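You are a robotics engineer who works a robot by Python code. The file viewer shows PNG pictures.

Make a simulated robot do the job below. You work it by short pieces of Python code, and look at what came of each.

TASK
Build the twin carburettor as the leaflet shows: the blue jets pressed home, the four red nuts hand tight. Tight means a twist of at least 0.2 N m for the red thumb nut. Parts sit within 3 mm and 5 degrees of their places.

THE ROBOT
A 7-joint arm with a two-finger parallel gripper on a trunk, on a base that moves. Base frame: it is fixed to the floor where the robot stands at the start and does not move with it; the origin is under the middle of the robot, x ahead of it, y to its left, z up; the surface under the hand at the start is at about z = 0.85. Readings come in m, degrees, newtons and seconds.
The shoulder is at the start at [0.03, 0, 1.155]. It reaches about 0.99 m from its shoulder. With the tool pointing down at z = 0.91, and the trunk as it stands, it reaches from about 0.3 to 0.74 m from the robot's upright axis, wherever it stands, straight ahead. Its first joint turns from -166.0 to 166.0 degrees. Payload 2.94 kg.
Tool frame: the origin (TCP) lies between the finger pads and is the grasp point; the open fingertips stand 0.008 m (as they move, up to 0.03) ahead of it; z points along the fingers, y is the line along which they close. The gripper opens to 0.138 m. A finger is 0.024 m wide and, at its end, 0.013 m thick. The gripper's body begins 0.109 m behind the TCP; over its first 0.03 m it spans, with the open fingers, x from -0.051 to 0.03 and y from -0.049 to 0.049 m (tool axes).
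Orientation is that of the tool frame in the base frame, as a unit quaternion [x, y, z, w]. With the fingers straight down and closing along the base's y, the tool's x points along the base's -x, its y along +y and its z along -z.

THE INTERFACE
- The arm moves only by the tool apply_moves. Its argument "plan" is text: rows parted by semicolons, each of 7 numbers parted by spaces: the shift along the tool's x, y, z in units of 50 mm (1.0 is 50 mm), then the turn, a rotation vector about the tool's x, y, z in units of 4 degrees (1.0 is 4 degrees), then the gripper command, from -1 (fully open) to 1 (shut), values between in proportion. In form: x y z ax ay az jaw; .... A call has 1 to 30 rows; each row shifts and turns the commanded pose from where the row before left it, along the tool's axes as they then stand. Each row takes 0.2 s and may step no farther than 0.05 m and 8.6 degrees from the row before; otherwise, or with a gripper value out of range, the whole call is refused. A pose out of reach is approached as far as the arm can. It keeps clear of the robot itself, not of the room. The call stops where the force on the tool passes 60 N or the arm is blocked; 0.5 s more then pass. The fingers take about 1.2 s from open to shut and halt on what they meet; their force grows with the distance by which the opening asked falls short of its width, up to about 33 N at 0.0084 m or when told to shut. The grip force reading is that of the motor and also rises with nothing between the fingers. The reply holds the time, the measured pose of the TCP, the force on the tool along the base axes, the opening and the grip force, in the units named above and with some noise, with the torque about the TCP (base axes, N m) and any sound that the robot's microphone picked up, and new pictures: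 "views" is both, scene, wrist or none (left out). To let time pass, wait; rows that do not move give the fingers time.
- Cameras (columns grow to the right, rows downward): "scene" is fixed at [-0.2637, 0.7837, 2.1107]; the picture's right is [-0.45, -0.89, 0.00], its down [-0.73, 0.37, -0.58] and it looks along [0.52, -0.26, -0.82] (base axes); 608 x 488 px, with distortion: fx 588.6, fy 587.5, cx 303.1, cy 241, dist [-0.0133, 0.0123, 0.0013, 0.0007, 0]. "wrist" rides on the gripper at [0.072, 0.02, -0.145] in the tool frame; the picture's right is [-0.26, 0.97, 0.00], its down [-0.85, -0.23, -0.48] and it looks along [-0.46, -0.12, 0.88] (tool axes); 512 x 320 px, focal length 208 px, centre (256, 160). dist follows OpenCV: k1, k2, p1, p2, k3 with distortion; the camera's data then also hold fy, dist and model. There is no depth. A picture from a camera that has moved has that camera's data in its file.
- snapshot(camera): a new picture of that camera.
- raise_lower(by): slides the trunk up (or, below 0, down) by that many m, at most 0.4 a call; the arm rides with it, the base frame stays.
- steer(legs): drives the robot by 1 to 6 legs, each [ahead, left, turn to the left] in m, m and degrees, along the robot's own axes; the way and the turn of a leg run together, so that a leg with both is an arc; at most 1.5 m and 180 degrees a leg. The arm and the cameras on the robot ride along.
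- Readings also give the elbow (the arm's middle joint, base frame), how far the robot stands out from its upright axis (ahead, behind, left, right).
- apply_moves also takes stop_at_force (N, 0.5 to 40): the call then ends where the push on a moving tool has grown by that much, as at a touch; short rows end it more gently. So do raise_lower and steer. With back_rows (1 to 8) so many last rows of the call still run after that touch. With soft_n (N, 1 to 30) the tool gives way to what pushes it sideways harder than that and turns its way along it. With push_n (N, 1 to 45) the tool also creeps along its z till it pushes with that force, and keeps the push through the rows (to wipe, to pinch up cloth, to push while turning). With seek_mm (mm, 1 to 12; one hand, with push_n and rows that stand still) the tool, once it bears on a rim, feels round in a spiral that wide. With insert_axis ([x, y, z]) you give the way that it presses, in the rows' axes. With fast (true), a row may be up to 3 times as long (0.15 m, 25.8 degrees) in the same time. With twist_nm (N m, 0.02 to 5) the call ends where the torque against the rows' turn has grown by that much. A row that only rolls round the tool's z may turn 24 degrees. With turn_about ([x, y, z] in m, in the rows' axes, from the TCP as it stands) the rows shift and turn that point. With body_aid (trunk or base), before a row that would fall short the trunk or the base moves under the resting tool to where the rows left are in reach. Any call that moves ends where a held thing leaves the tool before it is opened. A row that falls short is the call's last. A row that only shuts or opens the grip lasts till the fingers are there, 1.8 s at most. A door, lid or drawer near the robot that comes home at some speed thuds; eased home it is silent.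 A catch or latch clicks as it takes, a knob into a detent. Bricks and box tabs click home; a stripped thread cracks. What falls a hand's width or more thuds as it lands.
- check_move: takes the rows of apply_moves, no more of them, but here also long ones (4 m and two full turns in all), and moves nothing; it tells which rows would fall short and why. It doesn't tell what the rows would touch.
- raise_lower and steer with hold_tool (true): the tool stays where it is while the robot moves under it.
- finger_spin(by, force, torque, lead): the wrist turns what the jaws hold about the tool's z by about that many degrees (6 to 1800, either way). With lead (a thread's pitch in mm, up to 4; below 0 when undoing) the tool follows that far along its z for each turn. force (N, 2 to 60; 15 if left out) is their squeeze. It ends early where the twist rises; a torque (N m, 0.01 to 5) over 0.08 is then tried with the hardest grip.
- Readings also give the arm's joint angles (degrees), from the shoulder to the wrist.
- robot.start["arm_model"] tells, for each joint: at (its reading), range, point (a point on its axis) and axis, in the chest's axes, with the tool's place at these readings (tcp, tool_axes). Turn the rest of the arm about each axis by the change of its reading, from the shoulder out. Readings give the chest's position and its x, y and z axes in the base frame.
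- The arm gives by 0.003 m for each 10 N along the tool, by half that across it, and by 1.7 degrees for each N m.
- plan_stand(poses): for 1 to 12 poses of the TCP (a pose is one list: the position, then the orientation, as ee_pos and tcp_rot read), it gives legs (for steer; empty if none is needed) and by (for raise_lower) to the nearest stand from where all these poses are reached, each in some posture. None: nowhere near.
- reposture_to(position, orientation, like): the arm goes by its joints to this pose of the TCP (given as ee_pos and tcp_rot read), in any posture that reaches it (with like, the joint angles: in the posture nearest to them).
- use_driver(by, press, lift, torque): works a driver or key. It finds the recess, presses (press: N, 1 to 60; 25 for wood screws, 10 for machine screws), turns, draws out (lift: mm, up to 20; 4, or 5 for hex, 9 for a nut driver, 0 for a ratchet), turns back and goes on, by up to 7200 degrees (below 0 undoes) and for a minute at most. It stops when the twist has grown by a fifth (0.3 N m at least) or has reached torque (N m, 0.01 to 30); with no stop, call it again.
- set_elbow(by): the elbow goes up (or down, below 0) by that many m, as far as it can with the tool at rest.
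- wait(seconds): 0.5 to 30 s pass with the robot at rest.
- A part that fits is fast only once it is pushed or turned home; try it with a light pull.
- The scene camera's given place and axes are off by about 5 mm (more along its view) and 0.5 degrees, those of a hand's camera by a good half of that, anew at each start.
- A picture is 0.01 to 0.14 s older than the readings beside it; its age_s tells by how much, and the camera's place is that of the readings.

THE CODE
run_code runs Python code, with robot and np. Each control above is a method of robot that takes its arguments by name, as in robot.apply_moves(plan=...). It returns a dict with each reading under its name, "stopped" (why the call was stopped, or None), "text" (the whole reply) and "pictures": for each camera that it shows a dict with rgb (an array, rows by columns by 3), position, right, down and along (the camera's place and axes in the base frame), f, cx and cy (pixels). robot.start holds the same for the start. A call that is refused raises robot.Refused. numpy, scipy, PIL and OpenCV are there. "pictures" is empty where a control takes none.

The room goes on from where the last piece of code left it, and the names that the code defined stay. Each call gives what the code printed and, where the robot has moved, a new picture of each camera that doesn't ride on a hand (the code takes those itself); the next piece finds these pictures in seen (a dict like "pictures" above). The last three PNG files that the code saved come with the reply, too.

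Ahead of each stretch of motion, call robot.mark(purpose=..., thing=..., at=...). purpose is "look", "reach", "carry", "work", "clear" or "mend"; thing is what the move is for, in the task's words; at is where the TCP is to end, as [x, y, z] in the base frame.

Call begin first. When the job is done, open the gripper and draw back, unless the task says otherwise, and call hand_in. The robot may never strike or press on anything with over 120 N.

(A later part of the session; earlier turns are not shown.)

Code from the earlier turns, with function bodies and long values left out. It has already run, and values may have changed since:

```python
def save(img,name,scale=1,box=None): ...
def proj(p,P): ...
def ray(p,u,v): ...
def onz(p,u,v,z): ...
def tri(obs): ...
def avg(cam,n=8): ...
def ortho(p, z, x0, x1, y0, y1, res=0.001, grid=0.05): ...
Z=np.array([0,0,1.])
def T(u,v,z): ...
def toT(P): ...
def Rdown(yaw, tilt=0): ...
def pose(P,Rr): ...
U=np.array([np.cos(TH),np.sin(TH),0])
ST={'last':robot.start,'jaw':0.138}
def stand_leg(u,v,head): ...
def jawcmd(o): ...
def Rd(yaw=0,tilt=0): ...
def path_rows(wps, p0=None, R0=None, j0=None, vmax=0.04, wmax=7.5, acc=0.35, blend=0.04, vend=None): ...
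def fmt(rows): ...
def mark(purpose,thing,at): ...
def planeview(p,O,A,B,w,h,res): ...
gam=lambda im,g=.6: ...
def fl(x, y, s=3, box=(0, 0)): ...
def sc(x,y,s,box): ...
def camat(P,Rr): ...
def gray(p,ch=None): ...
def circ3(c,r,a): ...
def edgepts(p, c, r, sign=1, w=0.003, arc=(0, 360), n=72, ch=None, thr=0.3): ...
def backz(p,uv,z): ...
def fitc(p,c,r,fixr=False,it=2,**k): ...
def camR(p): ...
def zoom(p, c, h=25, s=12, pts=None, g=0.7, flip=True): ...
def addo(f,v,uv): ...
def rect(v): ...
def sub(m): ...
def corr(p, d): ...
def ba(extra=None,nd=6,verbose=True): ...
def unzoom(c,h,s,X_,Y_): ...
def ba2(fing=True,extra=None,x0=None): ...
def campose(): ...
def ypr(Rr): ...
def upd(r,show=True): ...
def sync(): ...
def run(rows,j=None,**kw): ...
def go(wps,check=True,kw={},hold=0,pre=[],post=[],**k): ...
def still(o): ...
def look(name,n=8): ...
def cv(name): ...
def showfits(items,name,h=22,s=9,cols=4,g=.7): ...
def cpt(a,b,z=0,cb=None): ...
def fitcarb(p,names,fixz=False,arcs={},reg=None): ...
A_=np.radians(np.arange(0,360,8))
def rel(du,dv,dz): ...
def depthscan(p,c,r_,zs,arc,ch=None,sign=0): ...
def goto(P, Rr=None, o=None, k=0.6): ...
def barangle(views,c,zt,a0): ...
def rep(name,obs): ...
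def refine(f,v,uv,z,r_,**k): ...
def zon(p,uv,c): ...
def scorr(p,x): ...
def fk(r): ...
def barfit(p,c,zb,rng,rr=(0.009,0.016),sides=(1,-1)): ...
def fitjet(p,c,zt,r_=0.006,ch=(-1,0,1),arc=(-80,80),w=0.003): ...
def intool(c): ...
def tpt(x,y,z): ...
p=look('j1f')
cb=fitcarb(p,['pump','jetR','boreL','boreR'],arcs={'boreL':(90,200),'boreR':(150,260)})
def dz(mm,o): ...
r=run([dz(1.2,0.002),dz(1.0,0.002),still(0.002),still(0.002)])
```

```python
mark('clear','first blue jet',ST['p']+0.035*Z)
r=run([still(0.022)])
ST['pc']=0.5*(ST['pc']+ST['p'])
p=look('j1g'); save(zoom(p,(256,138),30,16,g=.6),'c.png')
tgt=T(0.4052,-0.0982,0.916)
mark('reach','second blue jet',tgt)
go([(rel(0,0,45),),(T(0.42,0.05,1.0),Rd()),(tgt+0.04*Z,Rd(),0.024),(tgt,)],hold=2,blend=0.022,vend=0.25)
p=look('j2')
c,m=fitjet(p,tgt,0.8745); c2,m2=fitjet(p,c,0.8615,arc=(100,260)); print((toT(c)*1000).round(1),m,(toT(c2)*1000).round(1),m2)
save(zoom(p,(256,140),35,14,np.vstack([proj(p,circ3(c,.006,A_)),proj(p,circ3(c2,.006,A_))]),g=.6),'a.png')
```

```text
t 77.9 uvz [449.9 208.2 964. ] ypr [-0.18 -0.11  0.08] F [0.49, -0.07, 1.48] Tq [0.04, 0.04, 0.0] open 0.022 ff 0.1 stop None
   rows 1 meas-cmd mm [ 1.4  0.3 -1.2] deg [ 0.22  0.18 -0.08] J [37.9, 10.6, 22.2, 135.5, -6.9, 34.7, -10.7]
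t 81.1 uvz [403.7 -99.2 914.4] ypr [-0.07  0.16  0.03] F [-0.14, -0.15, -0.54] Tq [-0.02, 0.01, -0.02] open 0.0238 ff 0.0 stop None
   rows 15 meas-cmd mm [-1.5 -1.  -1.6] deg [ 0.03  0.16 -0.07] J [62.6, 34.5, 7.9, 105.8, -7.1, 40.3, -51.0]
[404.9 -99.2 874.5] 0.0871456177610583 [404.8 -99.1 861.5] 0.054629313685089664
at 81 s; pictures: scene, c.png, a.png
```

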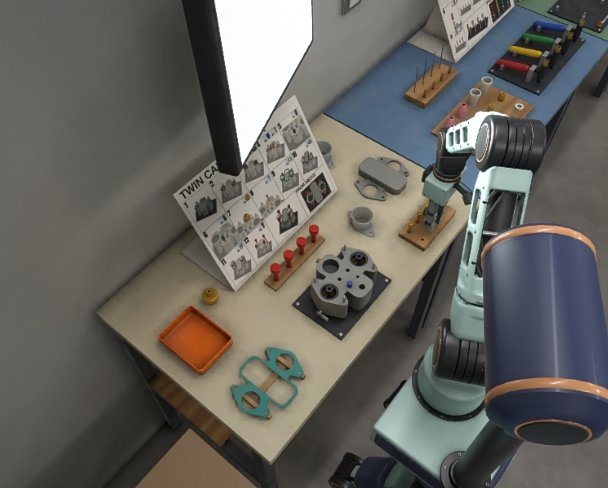

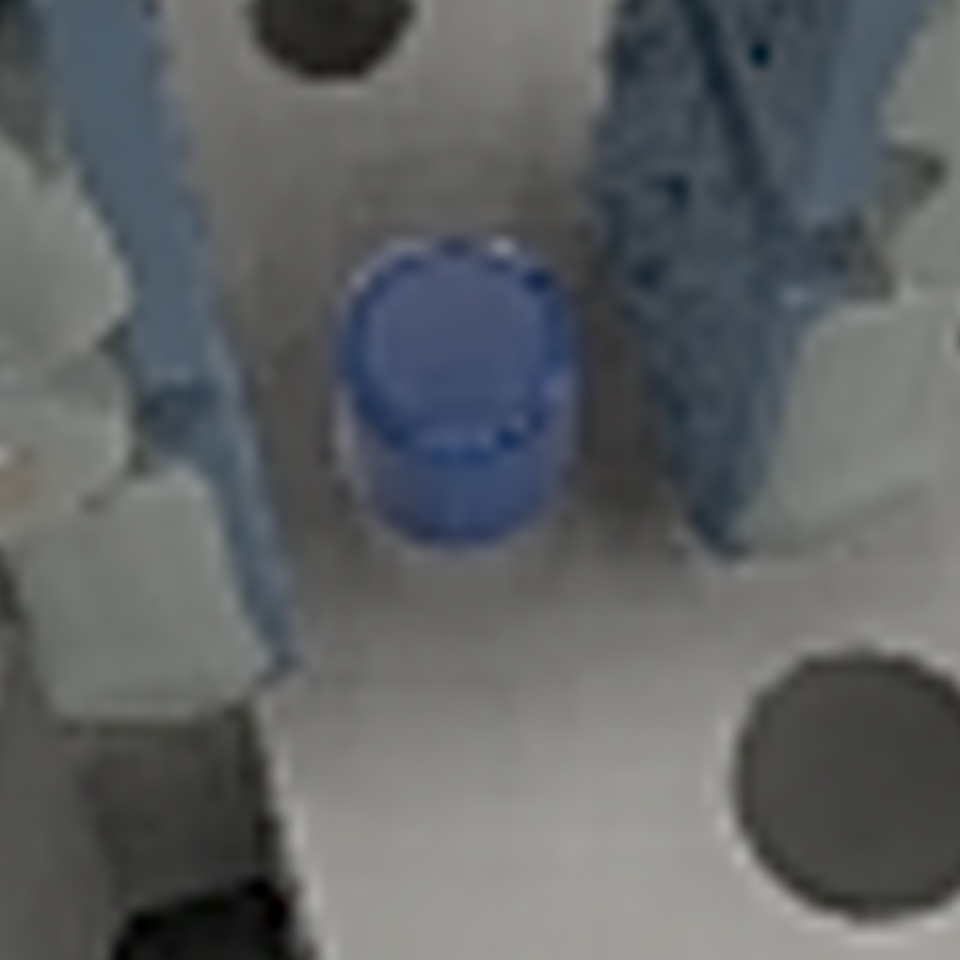

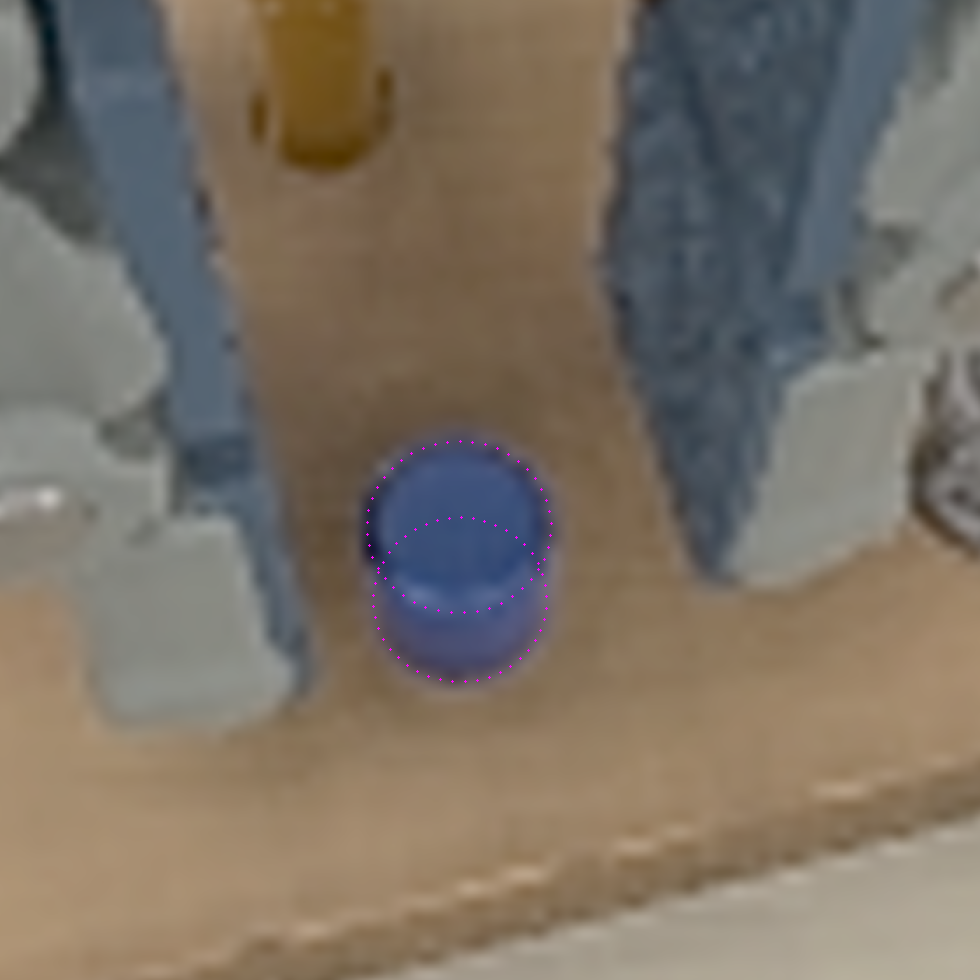

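```python
def shift_to(c,want,o=None,frac=0.35,kw={},hold=1,**k):
    # move so that world point c comes to lie at 'want' (mm, tool axes); sideways part done early
    d=ST['R'].apply((intool(c)-np.array(want))/1000)
    return go([(ST['pc']+np.r_[d[:2],d[2]*frac],None,o),(ST['pc']+d,)],blend=0.003,kw=kw,hold=hold,**k)
mark('reach','second blue jet',np.r_[c[:2],0.8965])
shift_to(c,(0,-0.4,22),0.021,vmax=0.012,hold=2)
p=look('j2b'); c,m=fitjet(p,c,0.8745); c2,m2=fitjet(p,c,0.8615,arc=(100,260)); d=intool(c2); print(intool(c).round(1),m,d.round(1),m2)
assert abs(d[0])<2.5 and abs(d[1]+.4)<1.5 and m2<0.25
r=run([still(0.002)]); assert 0.010<r['opening']<0.014
p=look('j2c'); a,m=fitjet(p,c,0.8745,arc=(-45,45),w=0.002); b,m2=fitjet(p,c,0.8615,arc=(140,280),w=0.002); JT=intool(b); print('at grip',intool(a).round(2),JT.round(2))
tgt=cpt(-.027,-.016,0.052)+T(JT[0]/1000+0.0005,0.0004,0)
mark('carry','second blue jet',tgt)
go([(rel(0,0,60),),(T(0.425,0.03,1.02),),(tgt+0.035*Z,),(tgt,)],hold=3,blend=0.022,vend=0.25)
p=look('j2d')
cb=fitcarb(p,['pump','jetR','boreL','boreR'],arcs={'boreL':(90,260),'boreR':(200,300),'jetR':(130,230)},fixz=True)
h=cpt(-.027,-.016,cb=cb); print('hole in tool',intool(h).round(2))
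ct_,m=fitjet(p,tpt(*intool(a)*0+[JT[0],JT[1],JT[2]-13]),tpt(JT[0],JT[1],JT[2]-13)[2],arc=(-60,60),w=0.002,ch=(-1,-1,-1)); print('head',intool(ct_).round(2),m)
save(zoom(p,(256,138),40,12,np.vstack([proj(p,circ3(h,.00347,A_[::3])),proj(p,circ3(ct_,.006,A_[::2]))]),g=.6),'a.png')
```

```text
t 82.4 uvz [406.  -97.9 896.5] ypr [ 0.08  0.23 -0.08] F [0.36, -0.06, -0.08] Tq [0.0, -0.01, 0.02] open 0.0208 ff 0.0 stop None
   rows 6 meas-cmd mm [-0.5 -0.1 -1.6] deg [-0.08  0.23  0.08] J [62.1, 36.5, 7.5, 105.9, -7.4, 38.1, -50.4]
[ 0.5 -0.7 22. ] 0.04329355208841819 [ 0.4 -0.9 35. ] 0.03926368846943759
t 83.2 uvz [406.  -97.9 896.5] ypr [ 0.08  0.23 -0.08] F [0.19, -0.09, 0.12] Tq [-0.01, -0.02, 0.03] open 0.0128 ff 32.7 stop None
   rows 1 meas-cmd mm [-0.5 -0.1 -1.6] deg [-0.08  0.23  0.08] J [62.1, 36.5, 7.5, 105.9, -7.4, 38.1, -50.4]
at grip [ 0.27 -0.41 22.04] [ 0.1  -0.16 35.04]
t 86.3 uvz [450.7 174.5 984.9] ypr [-0.08  0.41  0.23] F [-0.48, -0.04, -0.08] Tq [-0.02, 0.01, 0.01] open 0.0128 ff 32.7 stop None
   rows 15 meas-cmd mm [ 0.4 -1.1  1.6] deg [ 0.23  0.41 -0.08] J [39.4, 9.2, 18.1, 132.0, -4.4, 39.7, -18.4]
carb [478.04 189.79 931.3 ] yaw -0.56 res 0.22
hole in tool [-0.6  -0.71 53.6 ]
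head [-0.17 -0.59 22.03] 0.10570028057281869
at 86 s; pictures: scene, a.png
```

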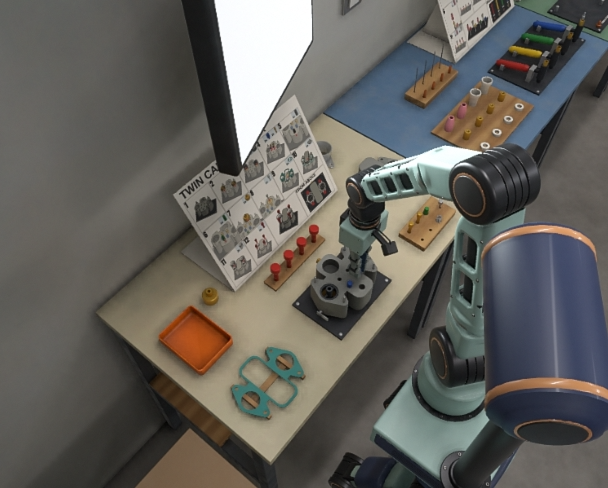

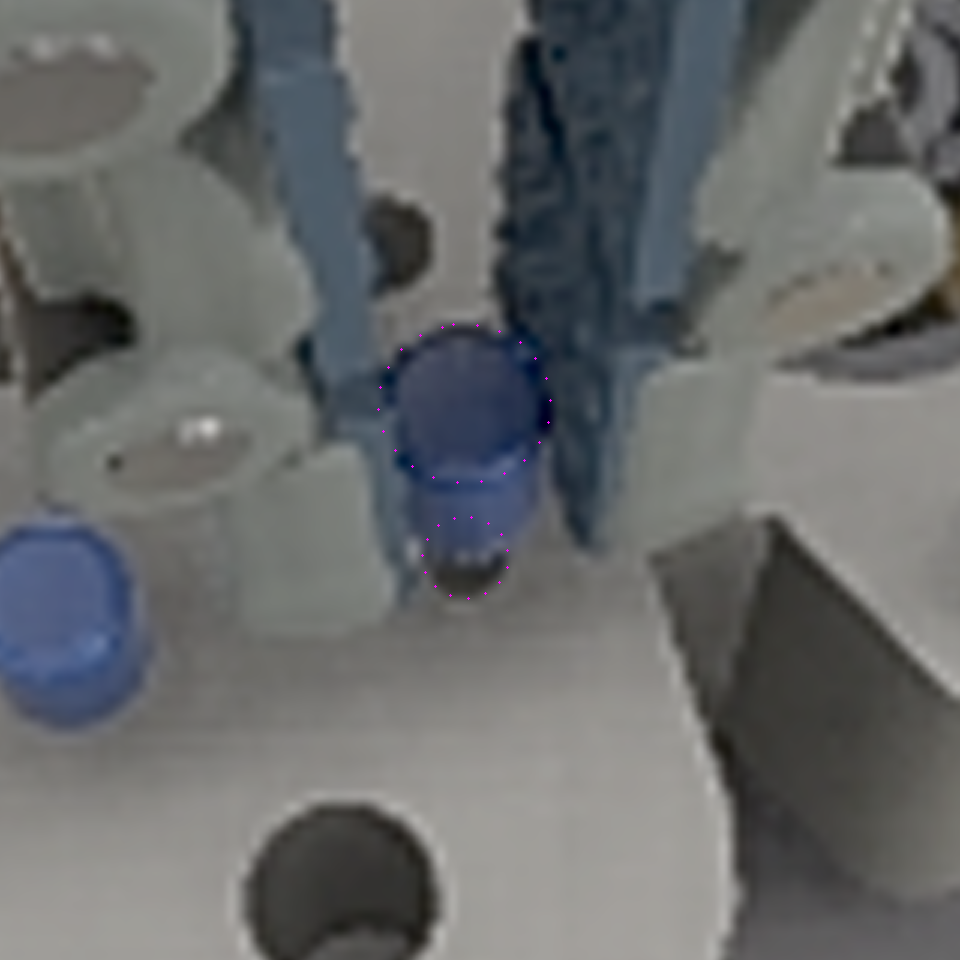

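```python
cb=fitcarb(p,['pump','jetR','boreL','boreR'],arcs={'boreL':(90,260),'boreR':(180,270),'jetR':(130,230)})
h=cpt(-.027,-.016,cb=cb); print('hole in tool',intool(h).round(2))
mark('carry','second blue jet',h+0.035*Z)
r=shift_to(h,(0.05,-0.45,34.3),frac=0.1,vmax=0.003,acc=0.6,hold=0,kw=dict(stop_at_force=5))
p=look('j2e'); save(zoom(p,(256,138),25,20,g=.6),'a.png')
cb=fitcarb(p,['pump','boreL','boreR'],arcs={'boreL':(90,260),'boreR':(180,270)}); print('hole in tool',intool(cpt(-.027,-.016,cb=cb)).round(2))
```

```text
carb [477.7  189.91 932.47] yaw -0.44 res 0.094
hole in tool [-0.28 -0.64 52.43]
t 87.8 uvz [448.6 175.4 974.1] ypr [-0.07  0.47  0.26] F [0.7, 1.2, 0.4] Tq [0.02, -0.02, 0.01] open 0.0128 ff 33.3 stop stopped in row 5: the force on the tool changed by as much as was asked; the commanded pose now lies on the row's line, as far along as the tool got
   > stopped in row 5: the force on the tool changed by as much as was asked; the commanded pose now lies on the row's line, as far along as the tool got
   rows 7 meas-cmd mm [-1.9 -0.1  9. ] deg [ 0.26  0.47 -0.07] J [39.1, 10.4, 17.8, 132.6, -5.0, 38.0, -17.9]
carb [476.12 191.21 930.88] yaw -0.42 res 0.077
hole in tool [-0.77 -0.19 43.24]
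at 88 s; pictures: scene, a.png
```

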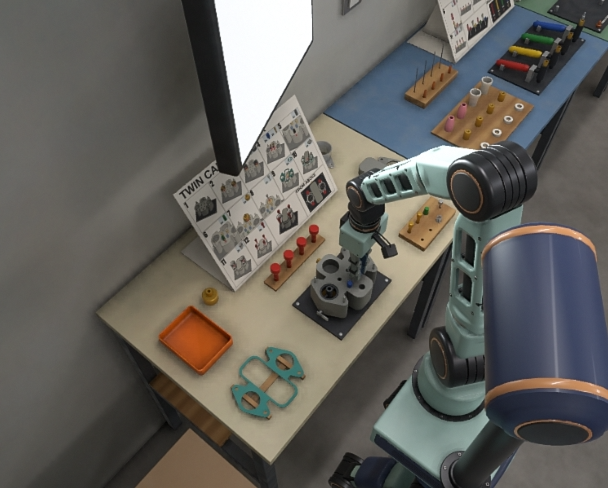

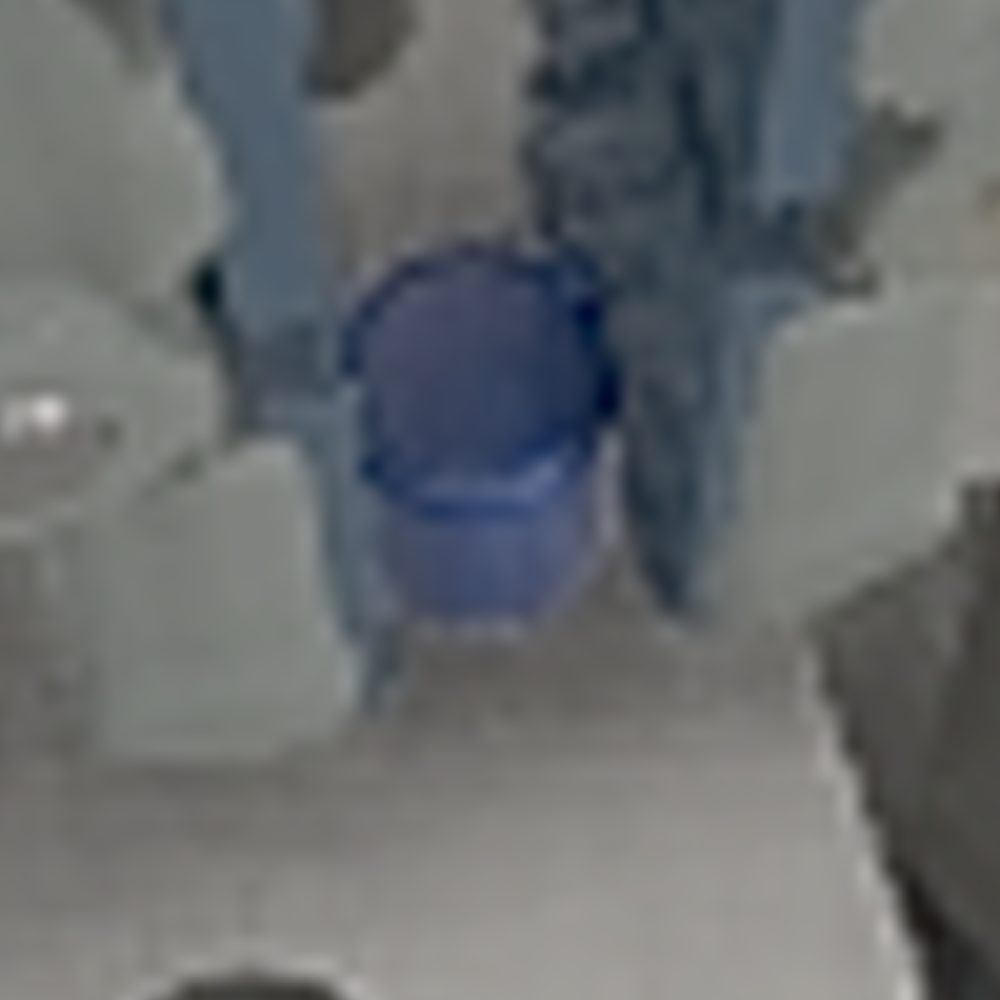

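```python
run([np.r_[-0.9/50,0.25/50,0,0,0,0,jawcmd(.002)]])
mark('work','second blue jet',ST['p']-0.009*Z)
r=run([still(0.002)]*3,push_n=20,seek_mm=2); print(r['force'])
p=look('j2f'); save(zoom(p,(256,138),25,20,g=.6),'a.png')
cb=fitcarb(p,['pump','boreL','boreR'],arcs={'boreL':(90,260),'boreR':(180,270)}); print('hole in tool',intool(cpt(-.027,-.016,cb=cb)).round(2))
```

```text
t 88.5 uvz [448.3 173.4 974.2] ypr [-0.11  0.43  0.25] F [-0.3, 0.9, 0.9] Tq [0.01, -0.03, 0.01] open 0.0128 ff 32.8 stop None
   rows 1 meas-cmd mm [-1.2 -2.3  0. ] deg [-0.01 -0.03 -0.04] J [39.1, 10.6, 17.8, 132.4, -5.1, 38.1, -17.8]
t 90.7 uvz [450.5 175.5 965.4] ypr [0.03 0.36 0.23] F [-0.33, 1.03, 5.56] Tq [-0.01, -0.03, -0.02] open 0.0128 ff 32.7 stop stopped in row 3: it sank and bears again, or is held from two sides; the commanded pose is now the measured one
   > the tool went since the first touch: [0.0, 0.0005, -0.0008]
   > heard: snap
   > stopped in row 3: it sank and bears again, or is held from two sides; the commanded pose is now the measured one
   rows 3 meas-cmd mm [ 1.  -0.1 -8.7] deg [-0.03 -0.11  0.1 ] J [38.5, 12.0, 17.4, 132.7, -5.9, 36.5, -17.0]
[-1.2, 1.0, 1.4]
carb [476.59 191.23 931.55] yaw -0.34 res 0.085
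hole in tool [ 0.75 -0.26 33.83]
at 91 s; pictures: scene, a.png
```

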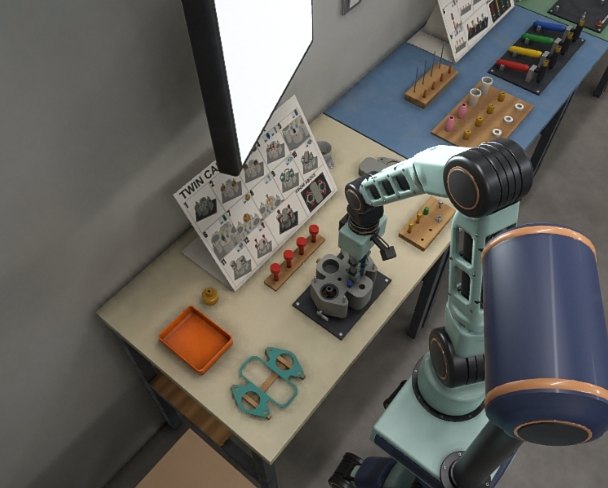

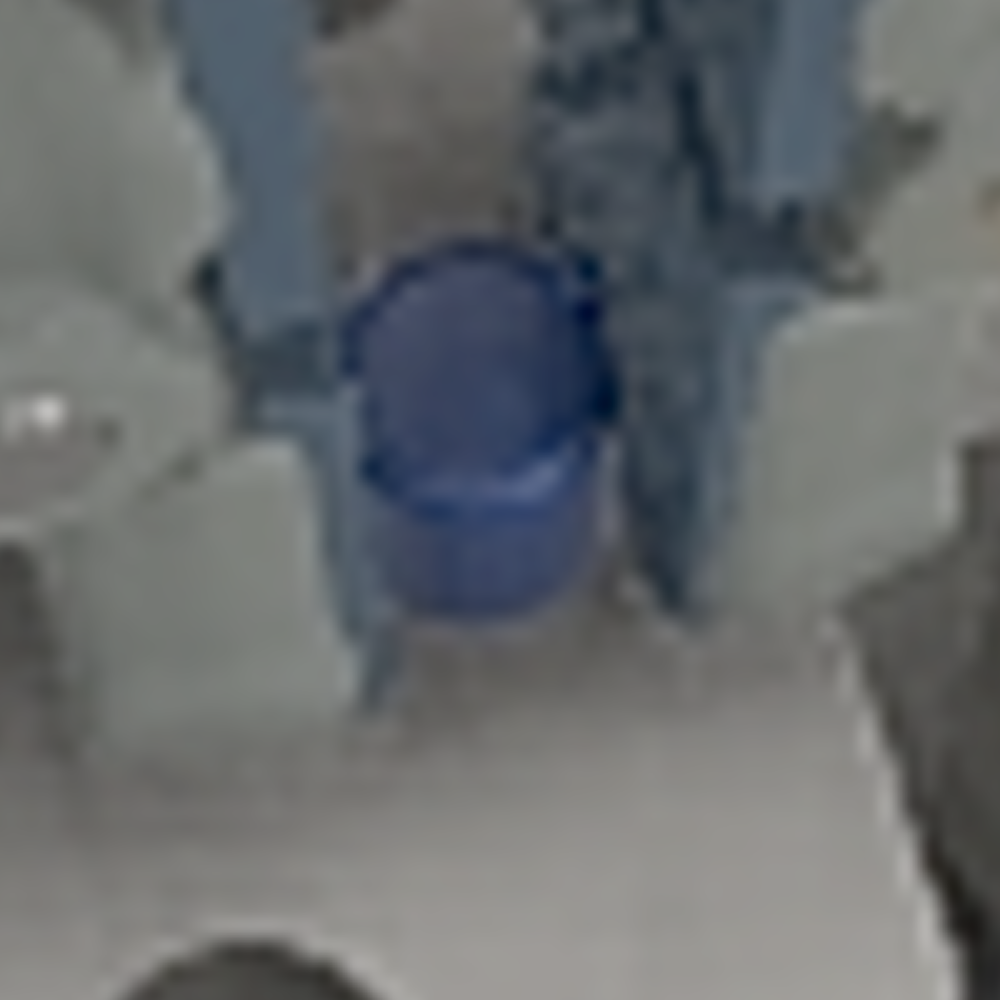

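```python
mark('work','second blue jet',ST['p']+0.001*Z)
r=run([dz(1.2,0.002),dz(0.9,0.002),still(0.002),still(0.002)])
assert r['mean force'][2]<-2.5
mark('clear','second blue jet',ST['p']+0.035*Z)
r=run([still(0.022)])
ST['pc']=0.5*(ST['pc']+ST['p'])
p=look('j2g'); save(zoom(p,(266,138),40,12,g=.6),'c.png')
tgt=T(0.4448,-0.0588,0.942)
mark('reach','first brass tube',tgt)
go([(rel(0,0,42),),(T(0.447,0.06,1.0),Rd()),(tgt+0.04*Z,Rd(),0.024),(tgt,)],hold=2,blend=0.022,vend=0.25)
p=look('t1')
BR=(1,0.3,-1.3)
c,m=fitjet(p,tgt,0.899,ch=BR); c2,m2=fitjet(p,c,0.8615,r_=0.004,ch=BR,arc=(100,260)); print((toT(c)*1000).round(1),m,(toT(c2)*1000).round(1),m2)
save(zoom(p,(256,140),35,14,np.vstack([proj(p,circ3(c,.006,A_)),proj(p,circ3(c2,.004,A_))]),g=.6),'a.png')
```

```text
t 91.6 uvz [448.9 175.1 965.7] ypr [-0.12  0.63  0.16] F [-2.31, -0.5, -4.61] Tq [-0.05, 0.0, -0.04] open 0.0128 ff 32.7 stop None
   rows 4 meas-cmd mm [-1.5 -0.4 -1.8] deg [-0.07  0.27 -0.16] J [38.3, 12.0, 17.4, 132.6, -6.0, 36.6, -16.6]
t 92.6 uvz [449.1 175.  965.7] ypr [-0.21  0.59  0.09] F [-0.44, 0.27, 0.2] Tq [0.01, 0.03, -0.03] open 0.0226 ff 0.0 stop None
   rows 1 meas-cmd mm [-1.4 -0.5 -1.7] deg [-0.14  0.23 -0.24] J [38.2, 12.0, 17.3, 132.6, -6.1, 36.6, -16.4]
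t 95.1 uvz [446.6 -59.  942.5] ypr [-0.05 -0.03 -0.25] F [0.6, -0.27, -0.1] Tq [-0.01, 0.0, 0.02] open 0.023 ff 0.1 stop None
   rows 12 meas-cmd mm [ 1.8 -0.2  0.5] deg [-0.25 -0.03 -0.05] J [54.9, 30.5, 6.7, 107.1, -5.2, 42.4, -45.6]
[446.7 -58.7 899. ] 0.12936741182985106 [447.5 -59.  861.5] 0.0710335215903142
at 95 s; pictures: scene, c.png, a.png
```

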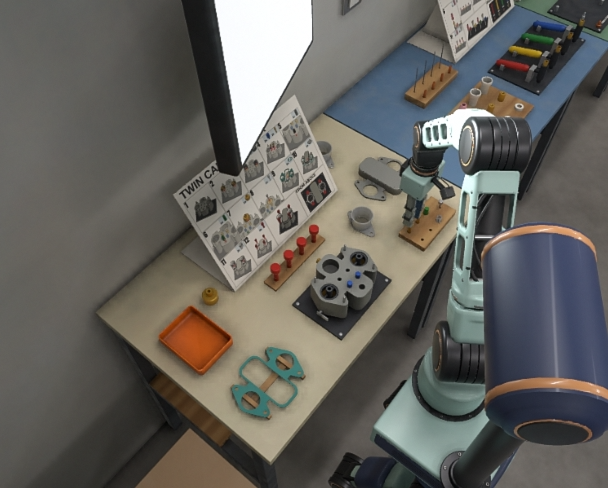

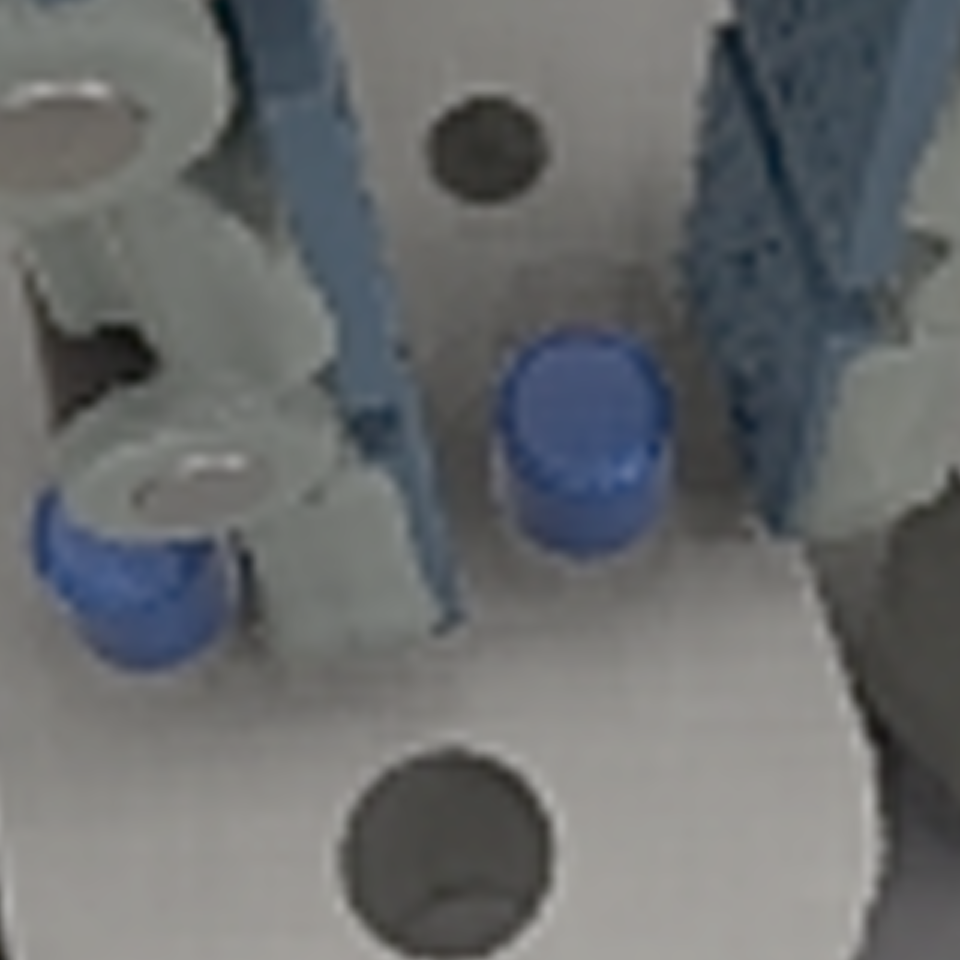

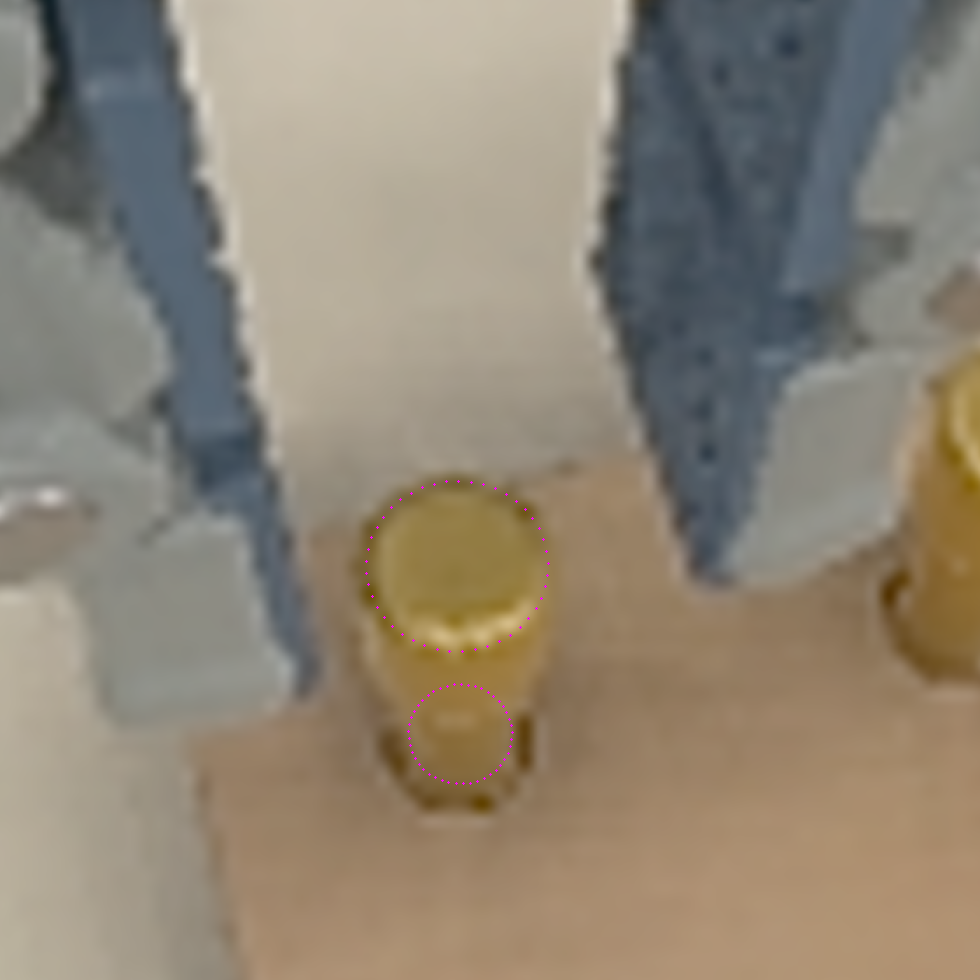

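```python
def fittop(p,c,zt,r_,ch,arc=(-100,100),w=0.003,sign=-1):
    c,r2,e,m=fitc(p,np.r_[c[:2],zt],r_,w=w,ch=ch,sign=sign,arc=arc,it=3,n=36,fixr=True); return c,m
c,m=fittop(p,c,0.899,0.0063,(0,0,-1),arc=(-90,90)); print(intool(c).round(1),m)
mark('reach','first brass tube',np.r_[c[:2],0.920])
shift_to(c,(0,-0.4,21),0.021,vmax=0.012,hold=2)
p=look('t1b'); c,m=fittop(p,c,0.899,0.0063,(0,0,-1),arc=(-90,90)); d=intool(c); print(d.round(1),m)
assert abs(d[0])<2.5 and abs(d[1]+.4)<1.5 and m<0.25
r=run([still(0.005)]); assert 0.010<r['opening']<0.0145
p=look('t1c')
tgt=cpt(.002,.016,0.077)+T(d[0]/1000,0.0004,0)
mark('carry','first brass tube',tgt)
go([(rel(0,0,70),),(T(0.465,0.07,1.045),),(tgt+0.033*Z,),(tgt,)],hold=3,blend=0.022,vend=0.25)
p=look('t1d'); save(p['rgb'][::-1,::-1],'b.png',3)
save(np.hstack([zoom(cv('t1c'),(256,130),25,14,g=.6),zoom(p,(256,130),25,14,g=.6)]),'a.png')
```

```text
[-0.4  0.6 43.5] 0.12240177038810125
t 96.4 uvz [447.4 -59.1 920.6] ypr [-0.06  0.02 -0.37] F [0.44, 0.3, -0.22] Tq [0.01, 0.01, 0.01] open 0.0211 ff 0.1 stop None
   rows 6 meas-cmd mm [ 2.2 -1.2  1.1] deg [-0.37  0.02 -0.06] J [54.4, 32.7, 6.3, 107.5, -5.6, 39.7, -45.1]
[ 1.1 -0.2 21.6] 0.16405922555365543
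t 97.5 uvz [447.4 -59.1 920.5] ypr [-0.06  0.01 -0.36] F [0.11, -0.3, 0.01] Tq [0.01, 0.0, 0.01] open 0.0133 ff 26.0 stop None
   rows 1 meas-cmd mm [ 2.2 -1.2  1. ] deg [-0.36  0.01 -0.06] J [54.4, 32.7, 6.3, 107.5, -5.6, 39.7, -45.1]
t 100.6 uvz [ 482.1  208.8 1008.5] ypr [-0.1  -0.07 -0.13] F [-0.05, 0.15, -0.21] Tq [0.0, 0.02, -0.02] open 0.0133 ff 26.4 stop None
   rows 15 meas-cmd mm [2.1 1.3 0.2] deg [-0.13 -0.07 -0.1 ] J [33.5, 8.4, 19.4, 127.5, -4.1, 44.6, -11.6]
at 101 s; pictures: scene, b.png, a.png
```

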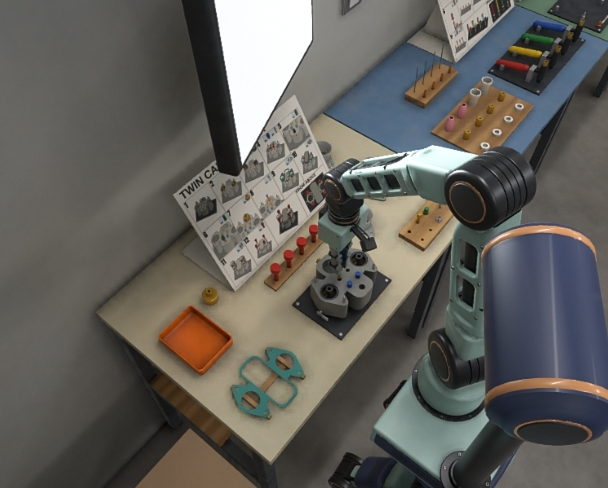

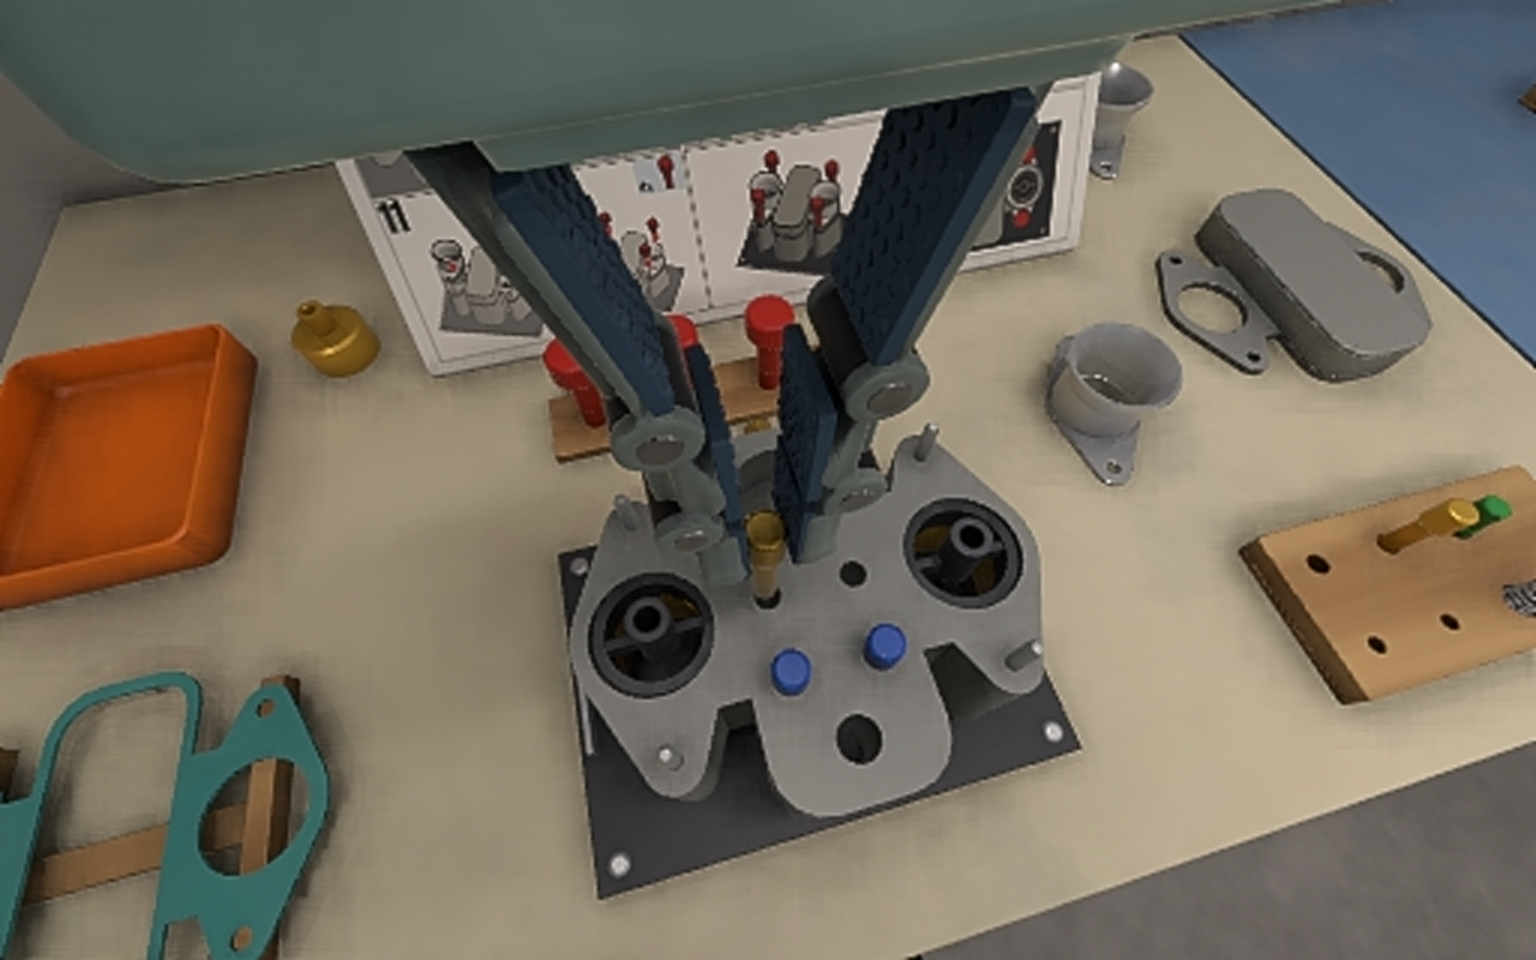

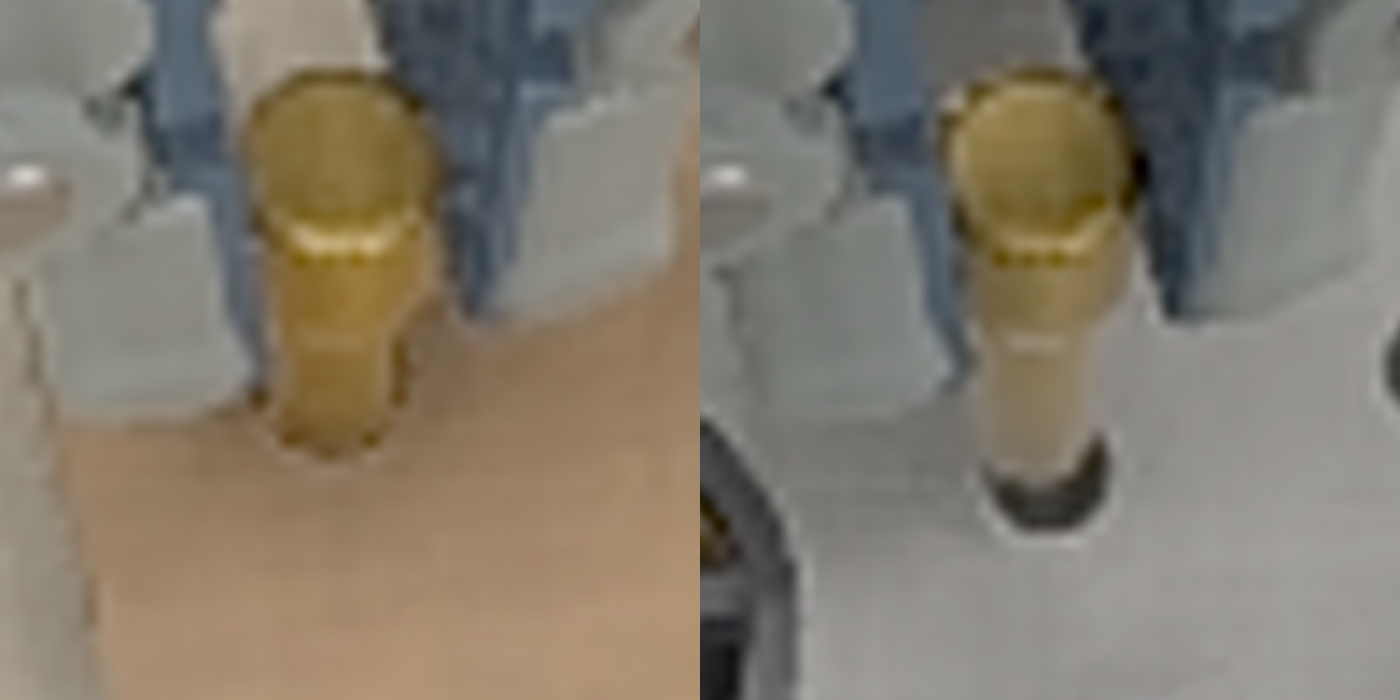

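```python
def toolof(q,c): return q['Rt'].inv().apply(c-q['tcp'])*1000
cb=fitcarb(p,['pump','tubeR','tubeL','boreL','boreR'],arcs={'tubeL':(140,260)})
h=cpt(.002,.016,cb=cb); print('hole',intool(h).round(2))
a,m=fittop(p,tpt(1,-.4,21.6),tpt(1,-.4,21.6)[2],0.0064,(0,0,-1),arc=(-60,60),w=0.002); print('top',intool(a).round(2),m)
for zt in (66,68,70):
    b,m=fittop(p,tpt(1,-.4,zt),tpt(1,-.4,zt)[2],0.004,(1,1,0),arc=(150,260),w=0.002); print('tip',intool(b).round(2),m)
q=cv('t1c'); b2,r_,e,m=fitc(q,np.r_[q['tcp'][:2]-.001*U[:2],.8615],0.005,w=0.002,ch=(0,0,1),arc=(100,290),it=3); print('block hole',toolof(q,b2).round(2),r_,m)
b2,r_,e,m=fitc(p,T(.4465,-.058,.8615),0.005,w=0.004,it=3); print('empty hole',toT(b2).round(4),r_,m)
save(zoom(p,(256,125),20,24,np.vstack([proj(p,circ3(h,.00485,A_[::2])),proj(p,circ3(a,.0064,A_[::2])),proj(p,circ3(b,.004,A_[::2]))]),g=.6),'a.png')
```

```text
carb [477.87 191.58 930.92] yaw -0.39 res 0.099
hole [ 2.2  -1.02 77.62]
top [ 1.23 -0.78 21.6 ] 0.11395555187977258
tip [ 7.22 -1.49 65.99] 0.1016029304519283
tip [ 6.59 -1.75 68.  ] 0.1010809298600656
tip [ 1.45 -0.25 70.  ] 0.06703941144383568
block hole [ 1.220e+00 -1.000e-02  5.901e+01] 0.005649454999810454 0.12204227934286453
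empty hole [ 0.4461 -0.0595  0.8615] 0.004921399566709563 0.1515227363956015
at 101 s; pictures: a.png
```

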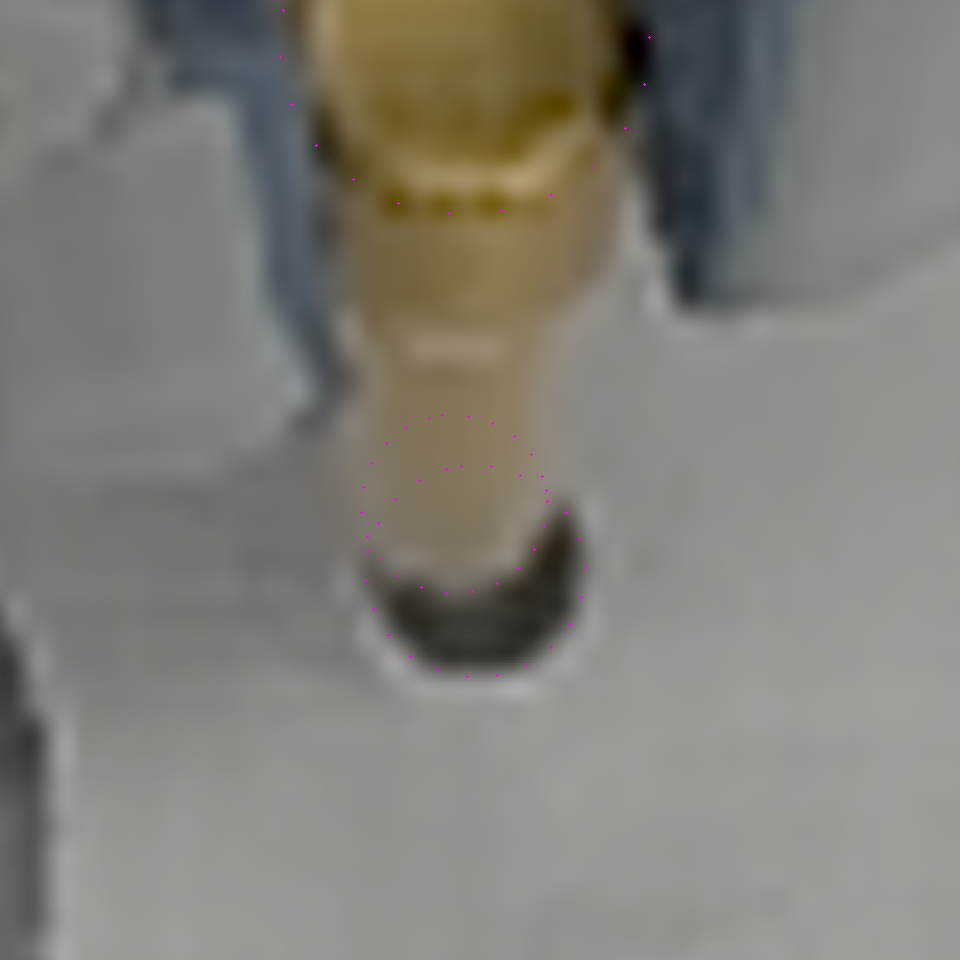

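```python
mark('carry','first brass tube',h+0.035*Z)
r=shift_to(h,(1.3,-0.35,35.0),frac=0.05,vmax=0.005,acc=0.4,hold=0,kw=dict(stop_at_force=5))
p=look('t1e'); cb=fitcarb(p,['pump','boreL','boreR'],arcs={'boreL':(90,200),'boreR':(150,260)}); d=intool(cpt(.002,.016,cb=cb)); print('hole in tool',d.round(2))
if d[2]<39:
    mark('clear','first brass tube',ST['p']+0.035*Z); run([still(0.021)]); p=look('t1f')
save(zoom(p,(256,135),35,14,g=.6),'a.png')
```

```text
t 103.2 uvz [480.3 206.  965.1] ypr [-0.06  0.02 -0.2 ] F [-0.8, 0.1, -0.1] Tq [0.01, -0.01, -0.01] open 0.0133 ff 26.5 stop None
   rows 11 meas-cmd mm [ 1.2 -0.7 -0.5] deg [-0.2   0.02 -0.06] J [32.1, 13.9, 18.1, 129.8, -7.4, 37.1, -8.8]
carb [476.14 190.17 930.83] yaw -0.33 res 0.072
hole in tool [ 2.08  0.26 34.31]
t 103.8 uvz [480.5 205.9 965.1] ypr [-0.06  0.02 -0.17] F [-0.46, 0.17, -0.05] Tq [-0.02, 0.01, -0.01] open 0.0208 ff 0.0 stop None
   rows 1 meas-cmd mm [ 1.3 -0.8 -0.5] deg [-0.17  0.02 -0.06] J [32.1, 14.0, 18.1, 129.8, -7.3, 37.1, -8.9]
at 104 s; pictures: scene, a.png
```

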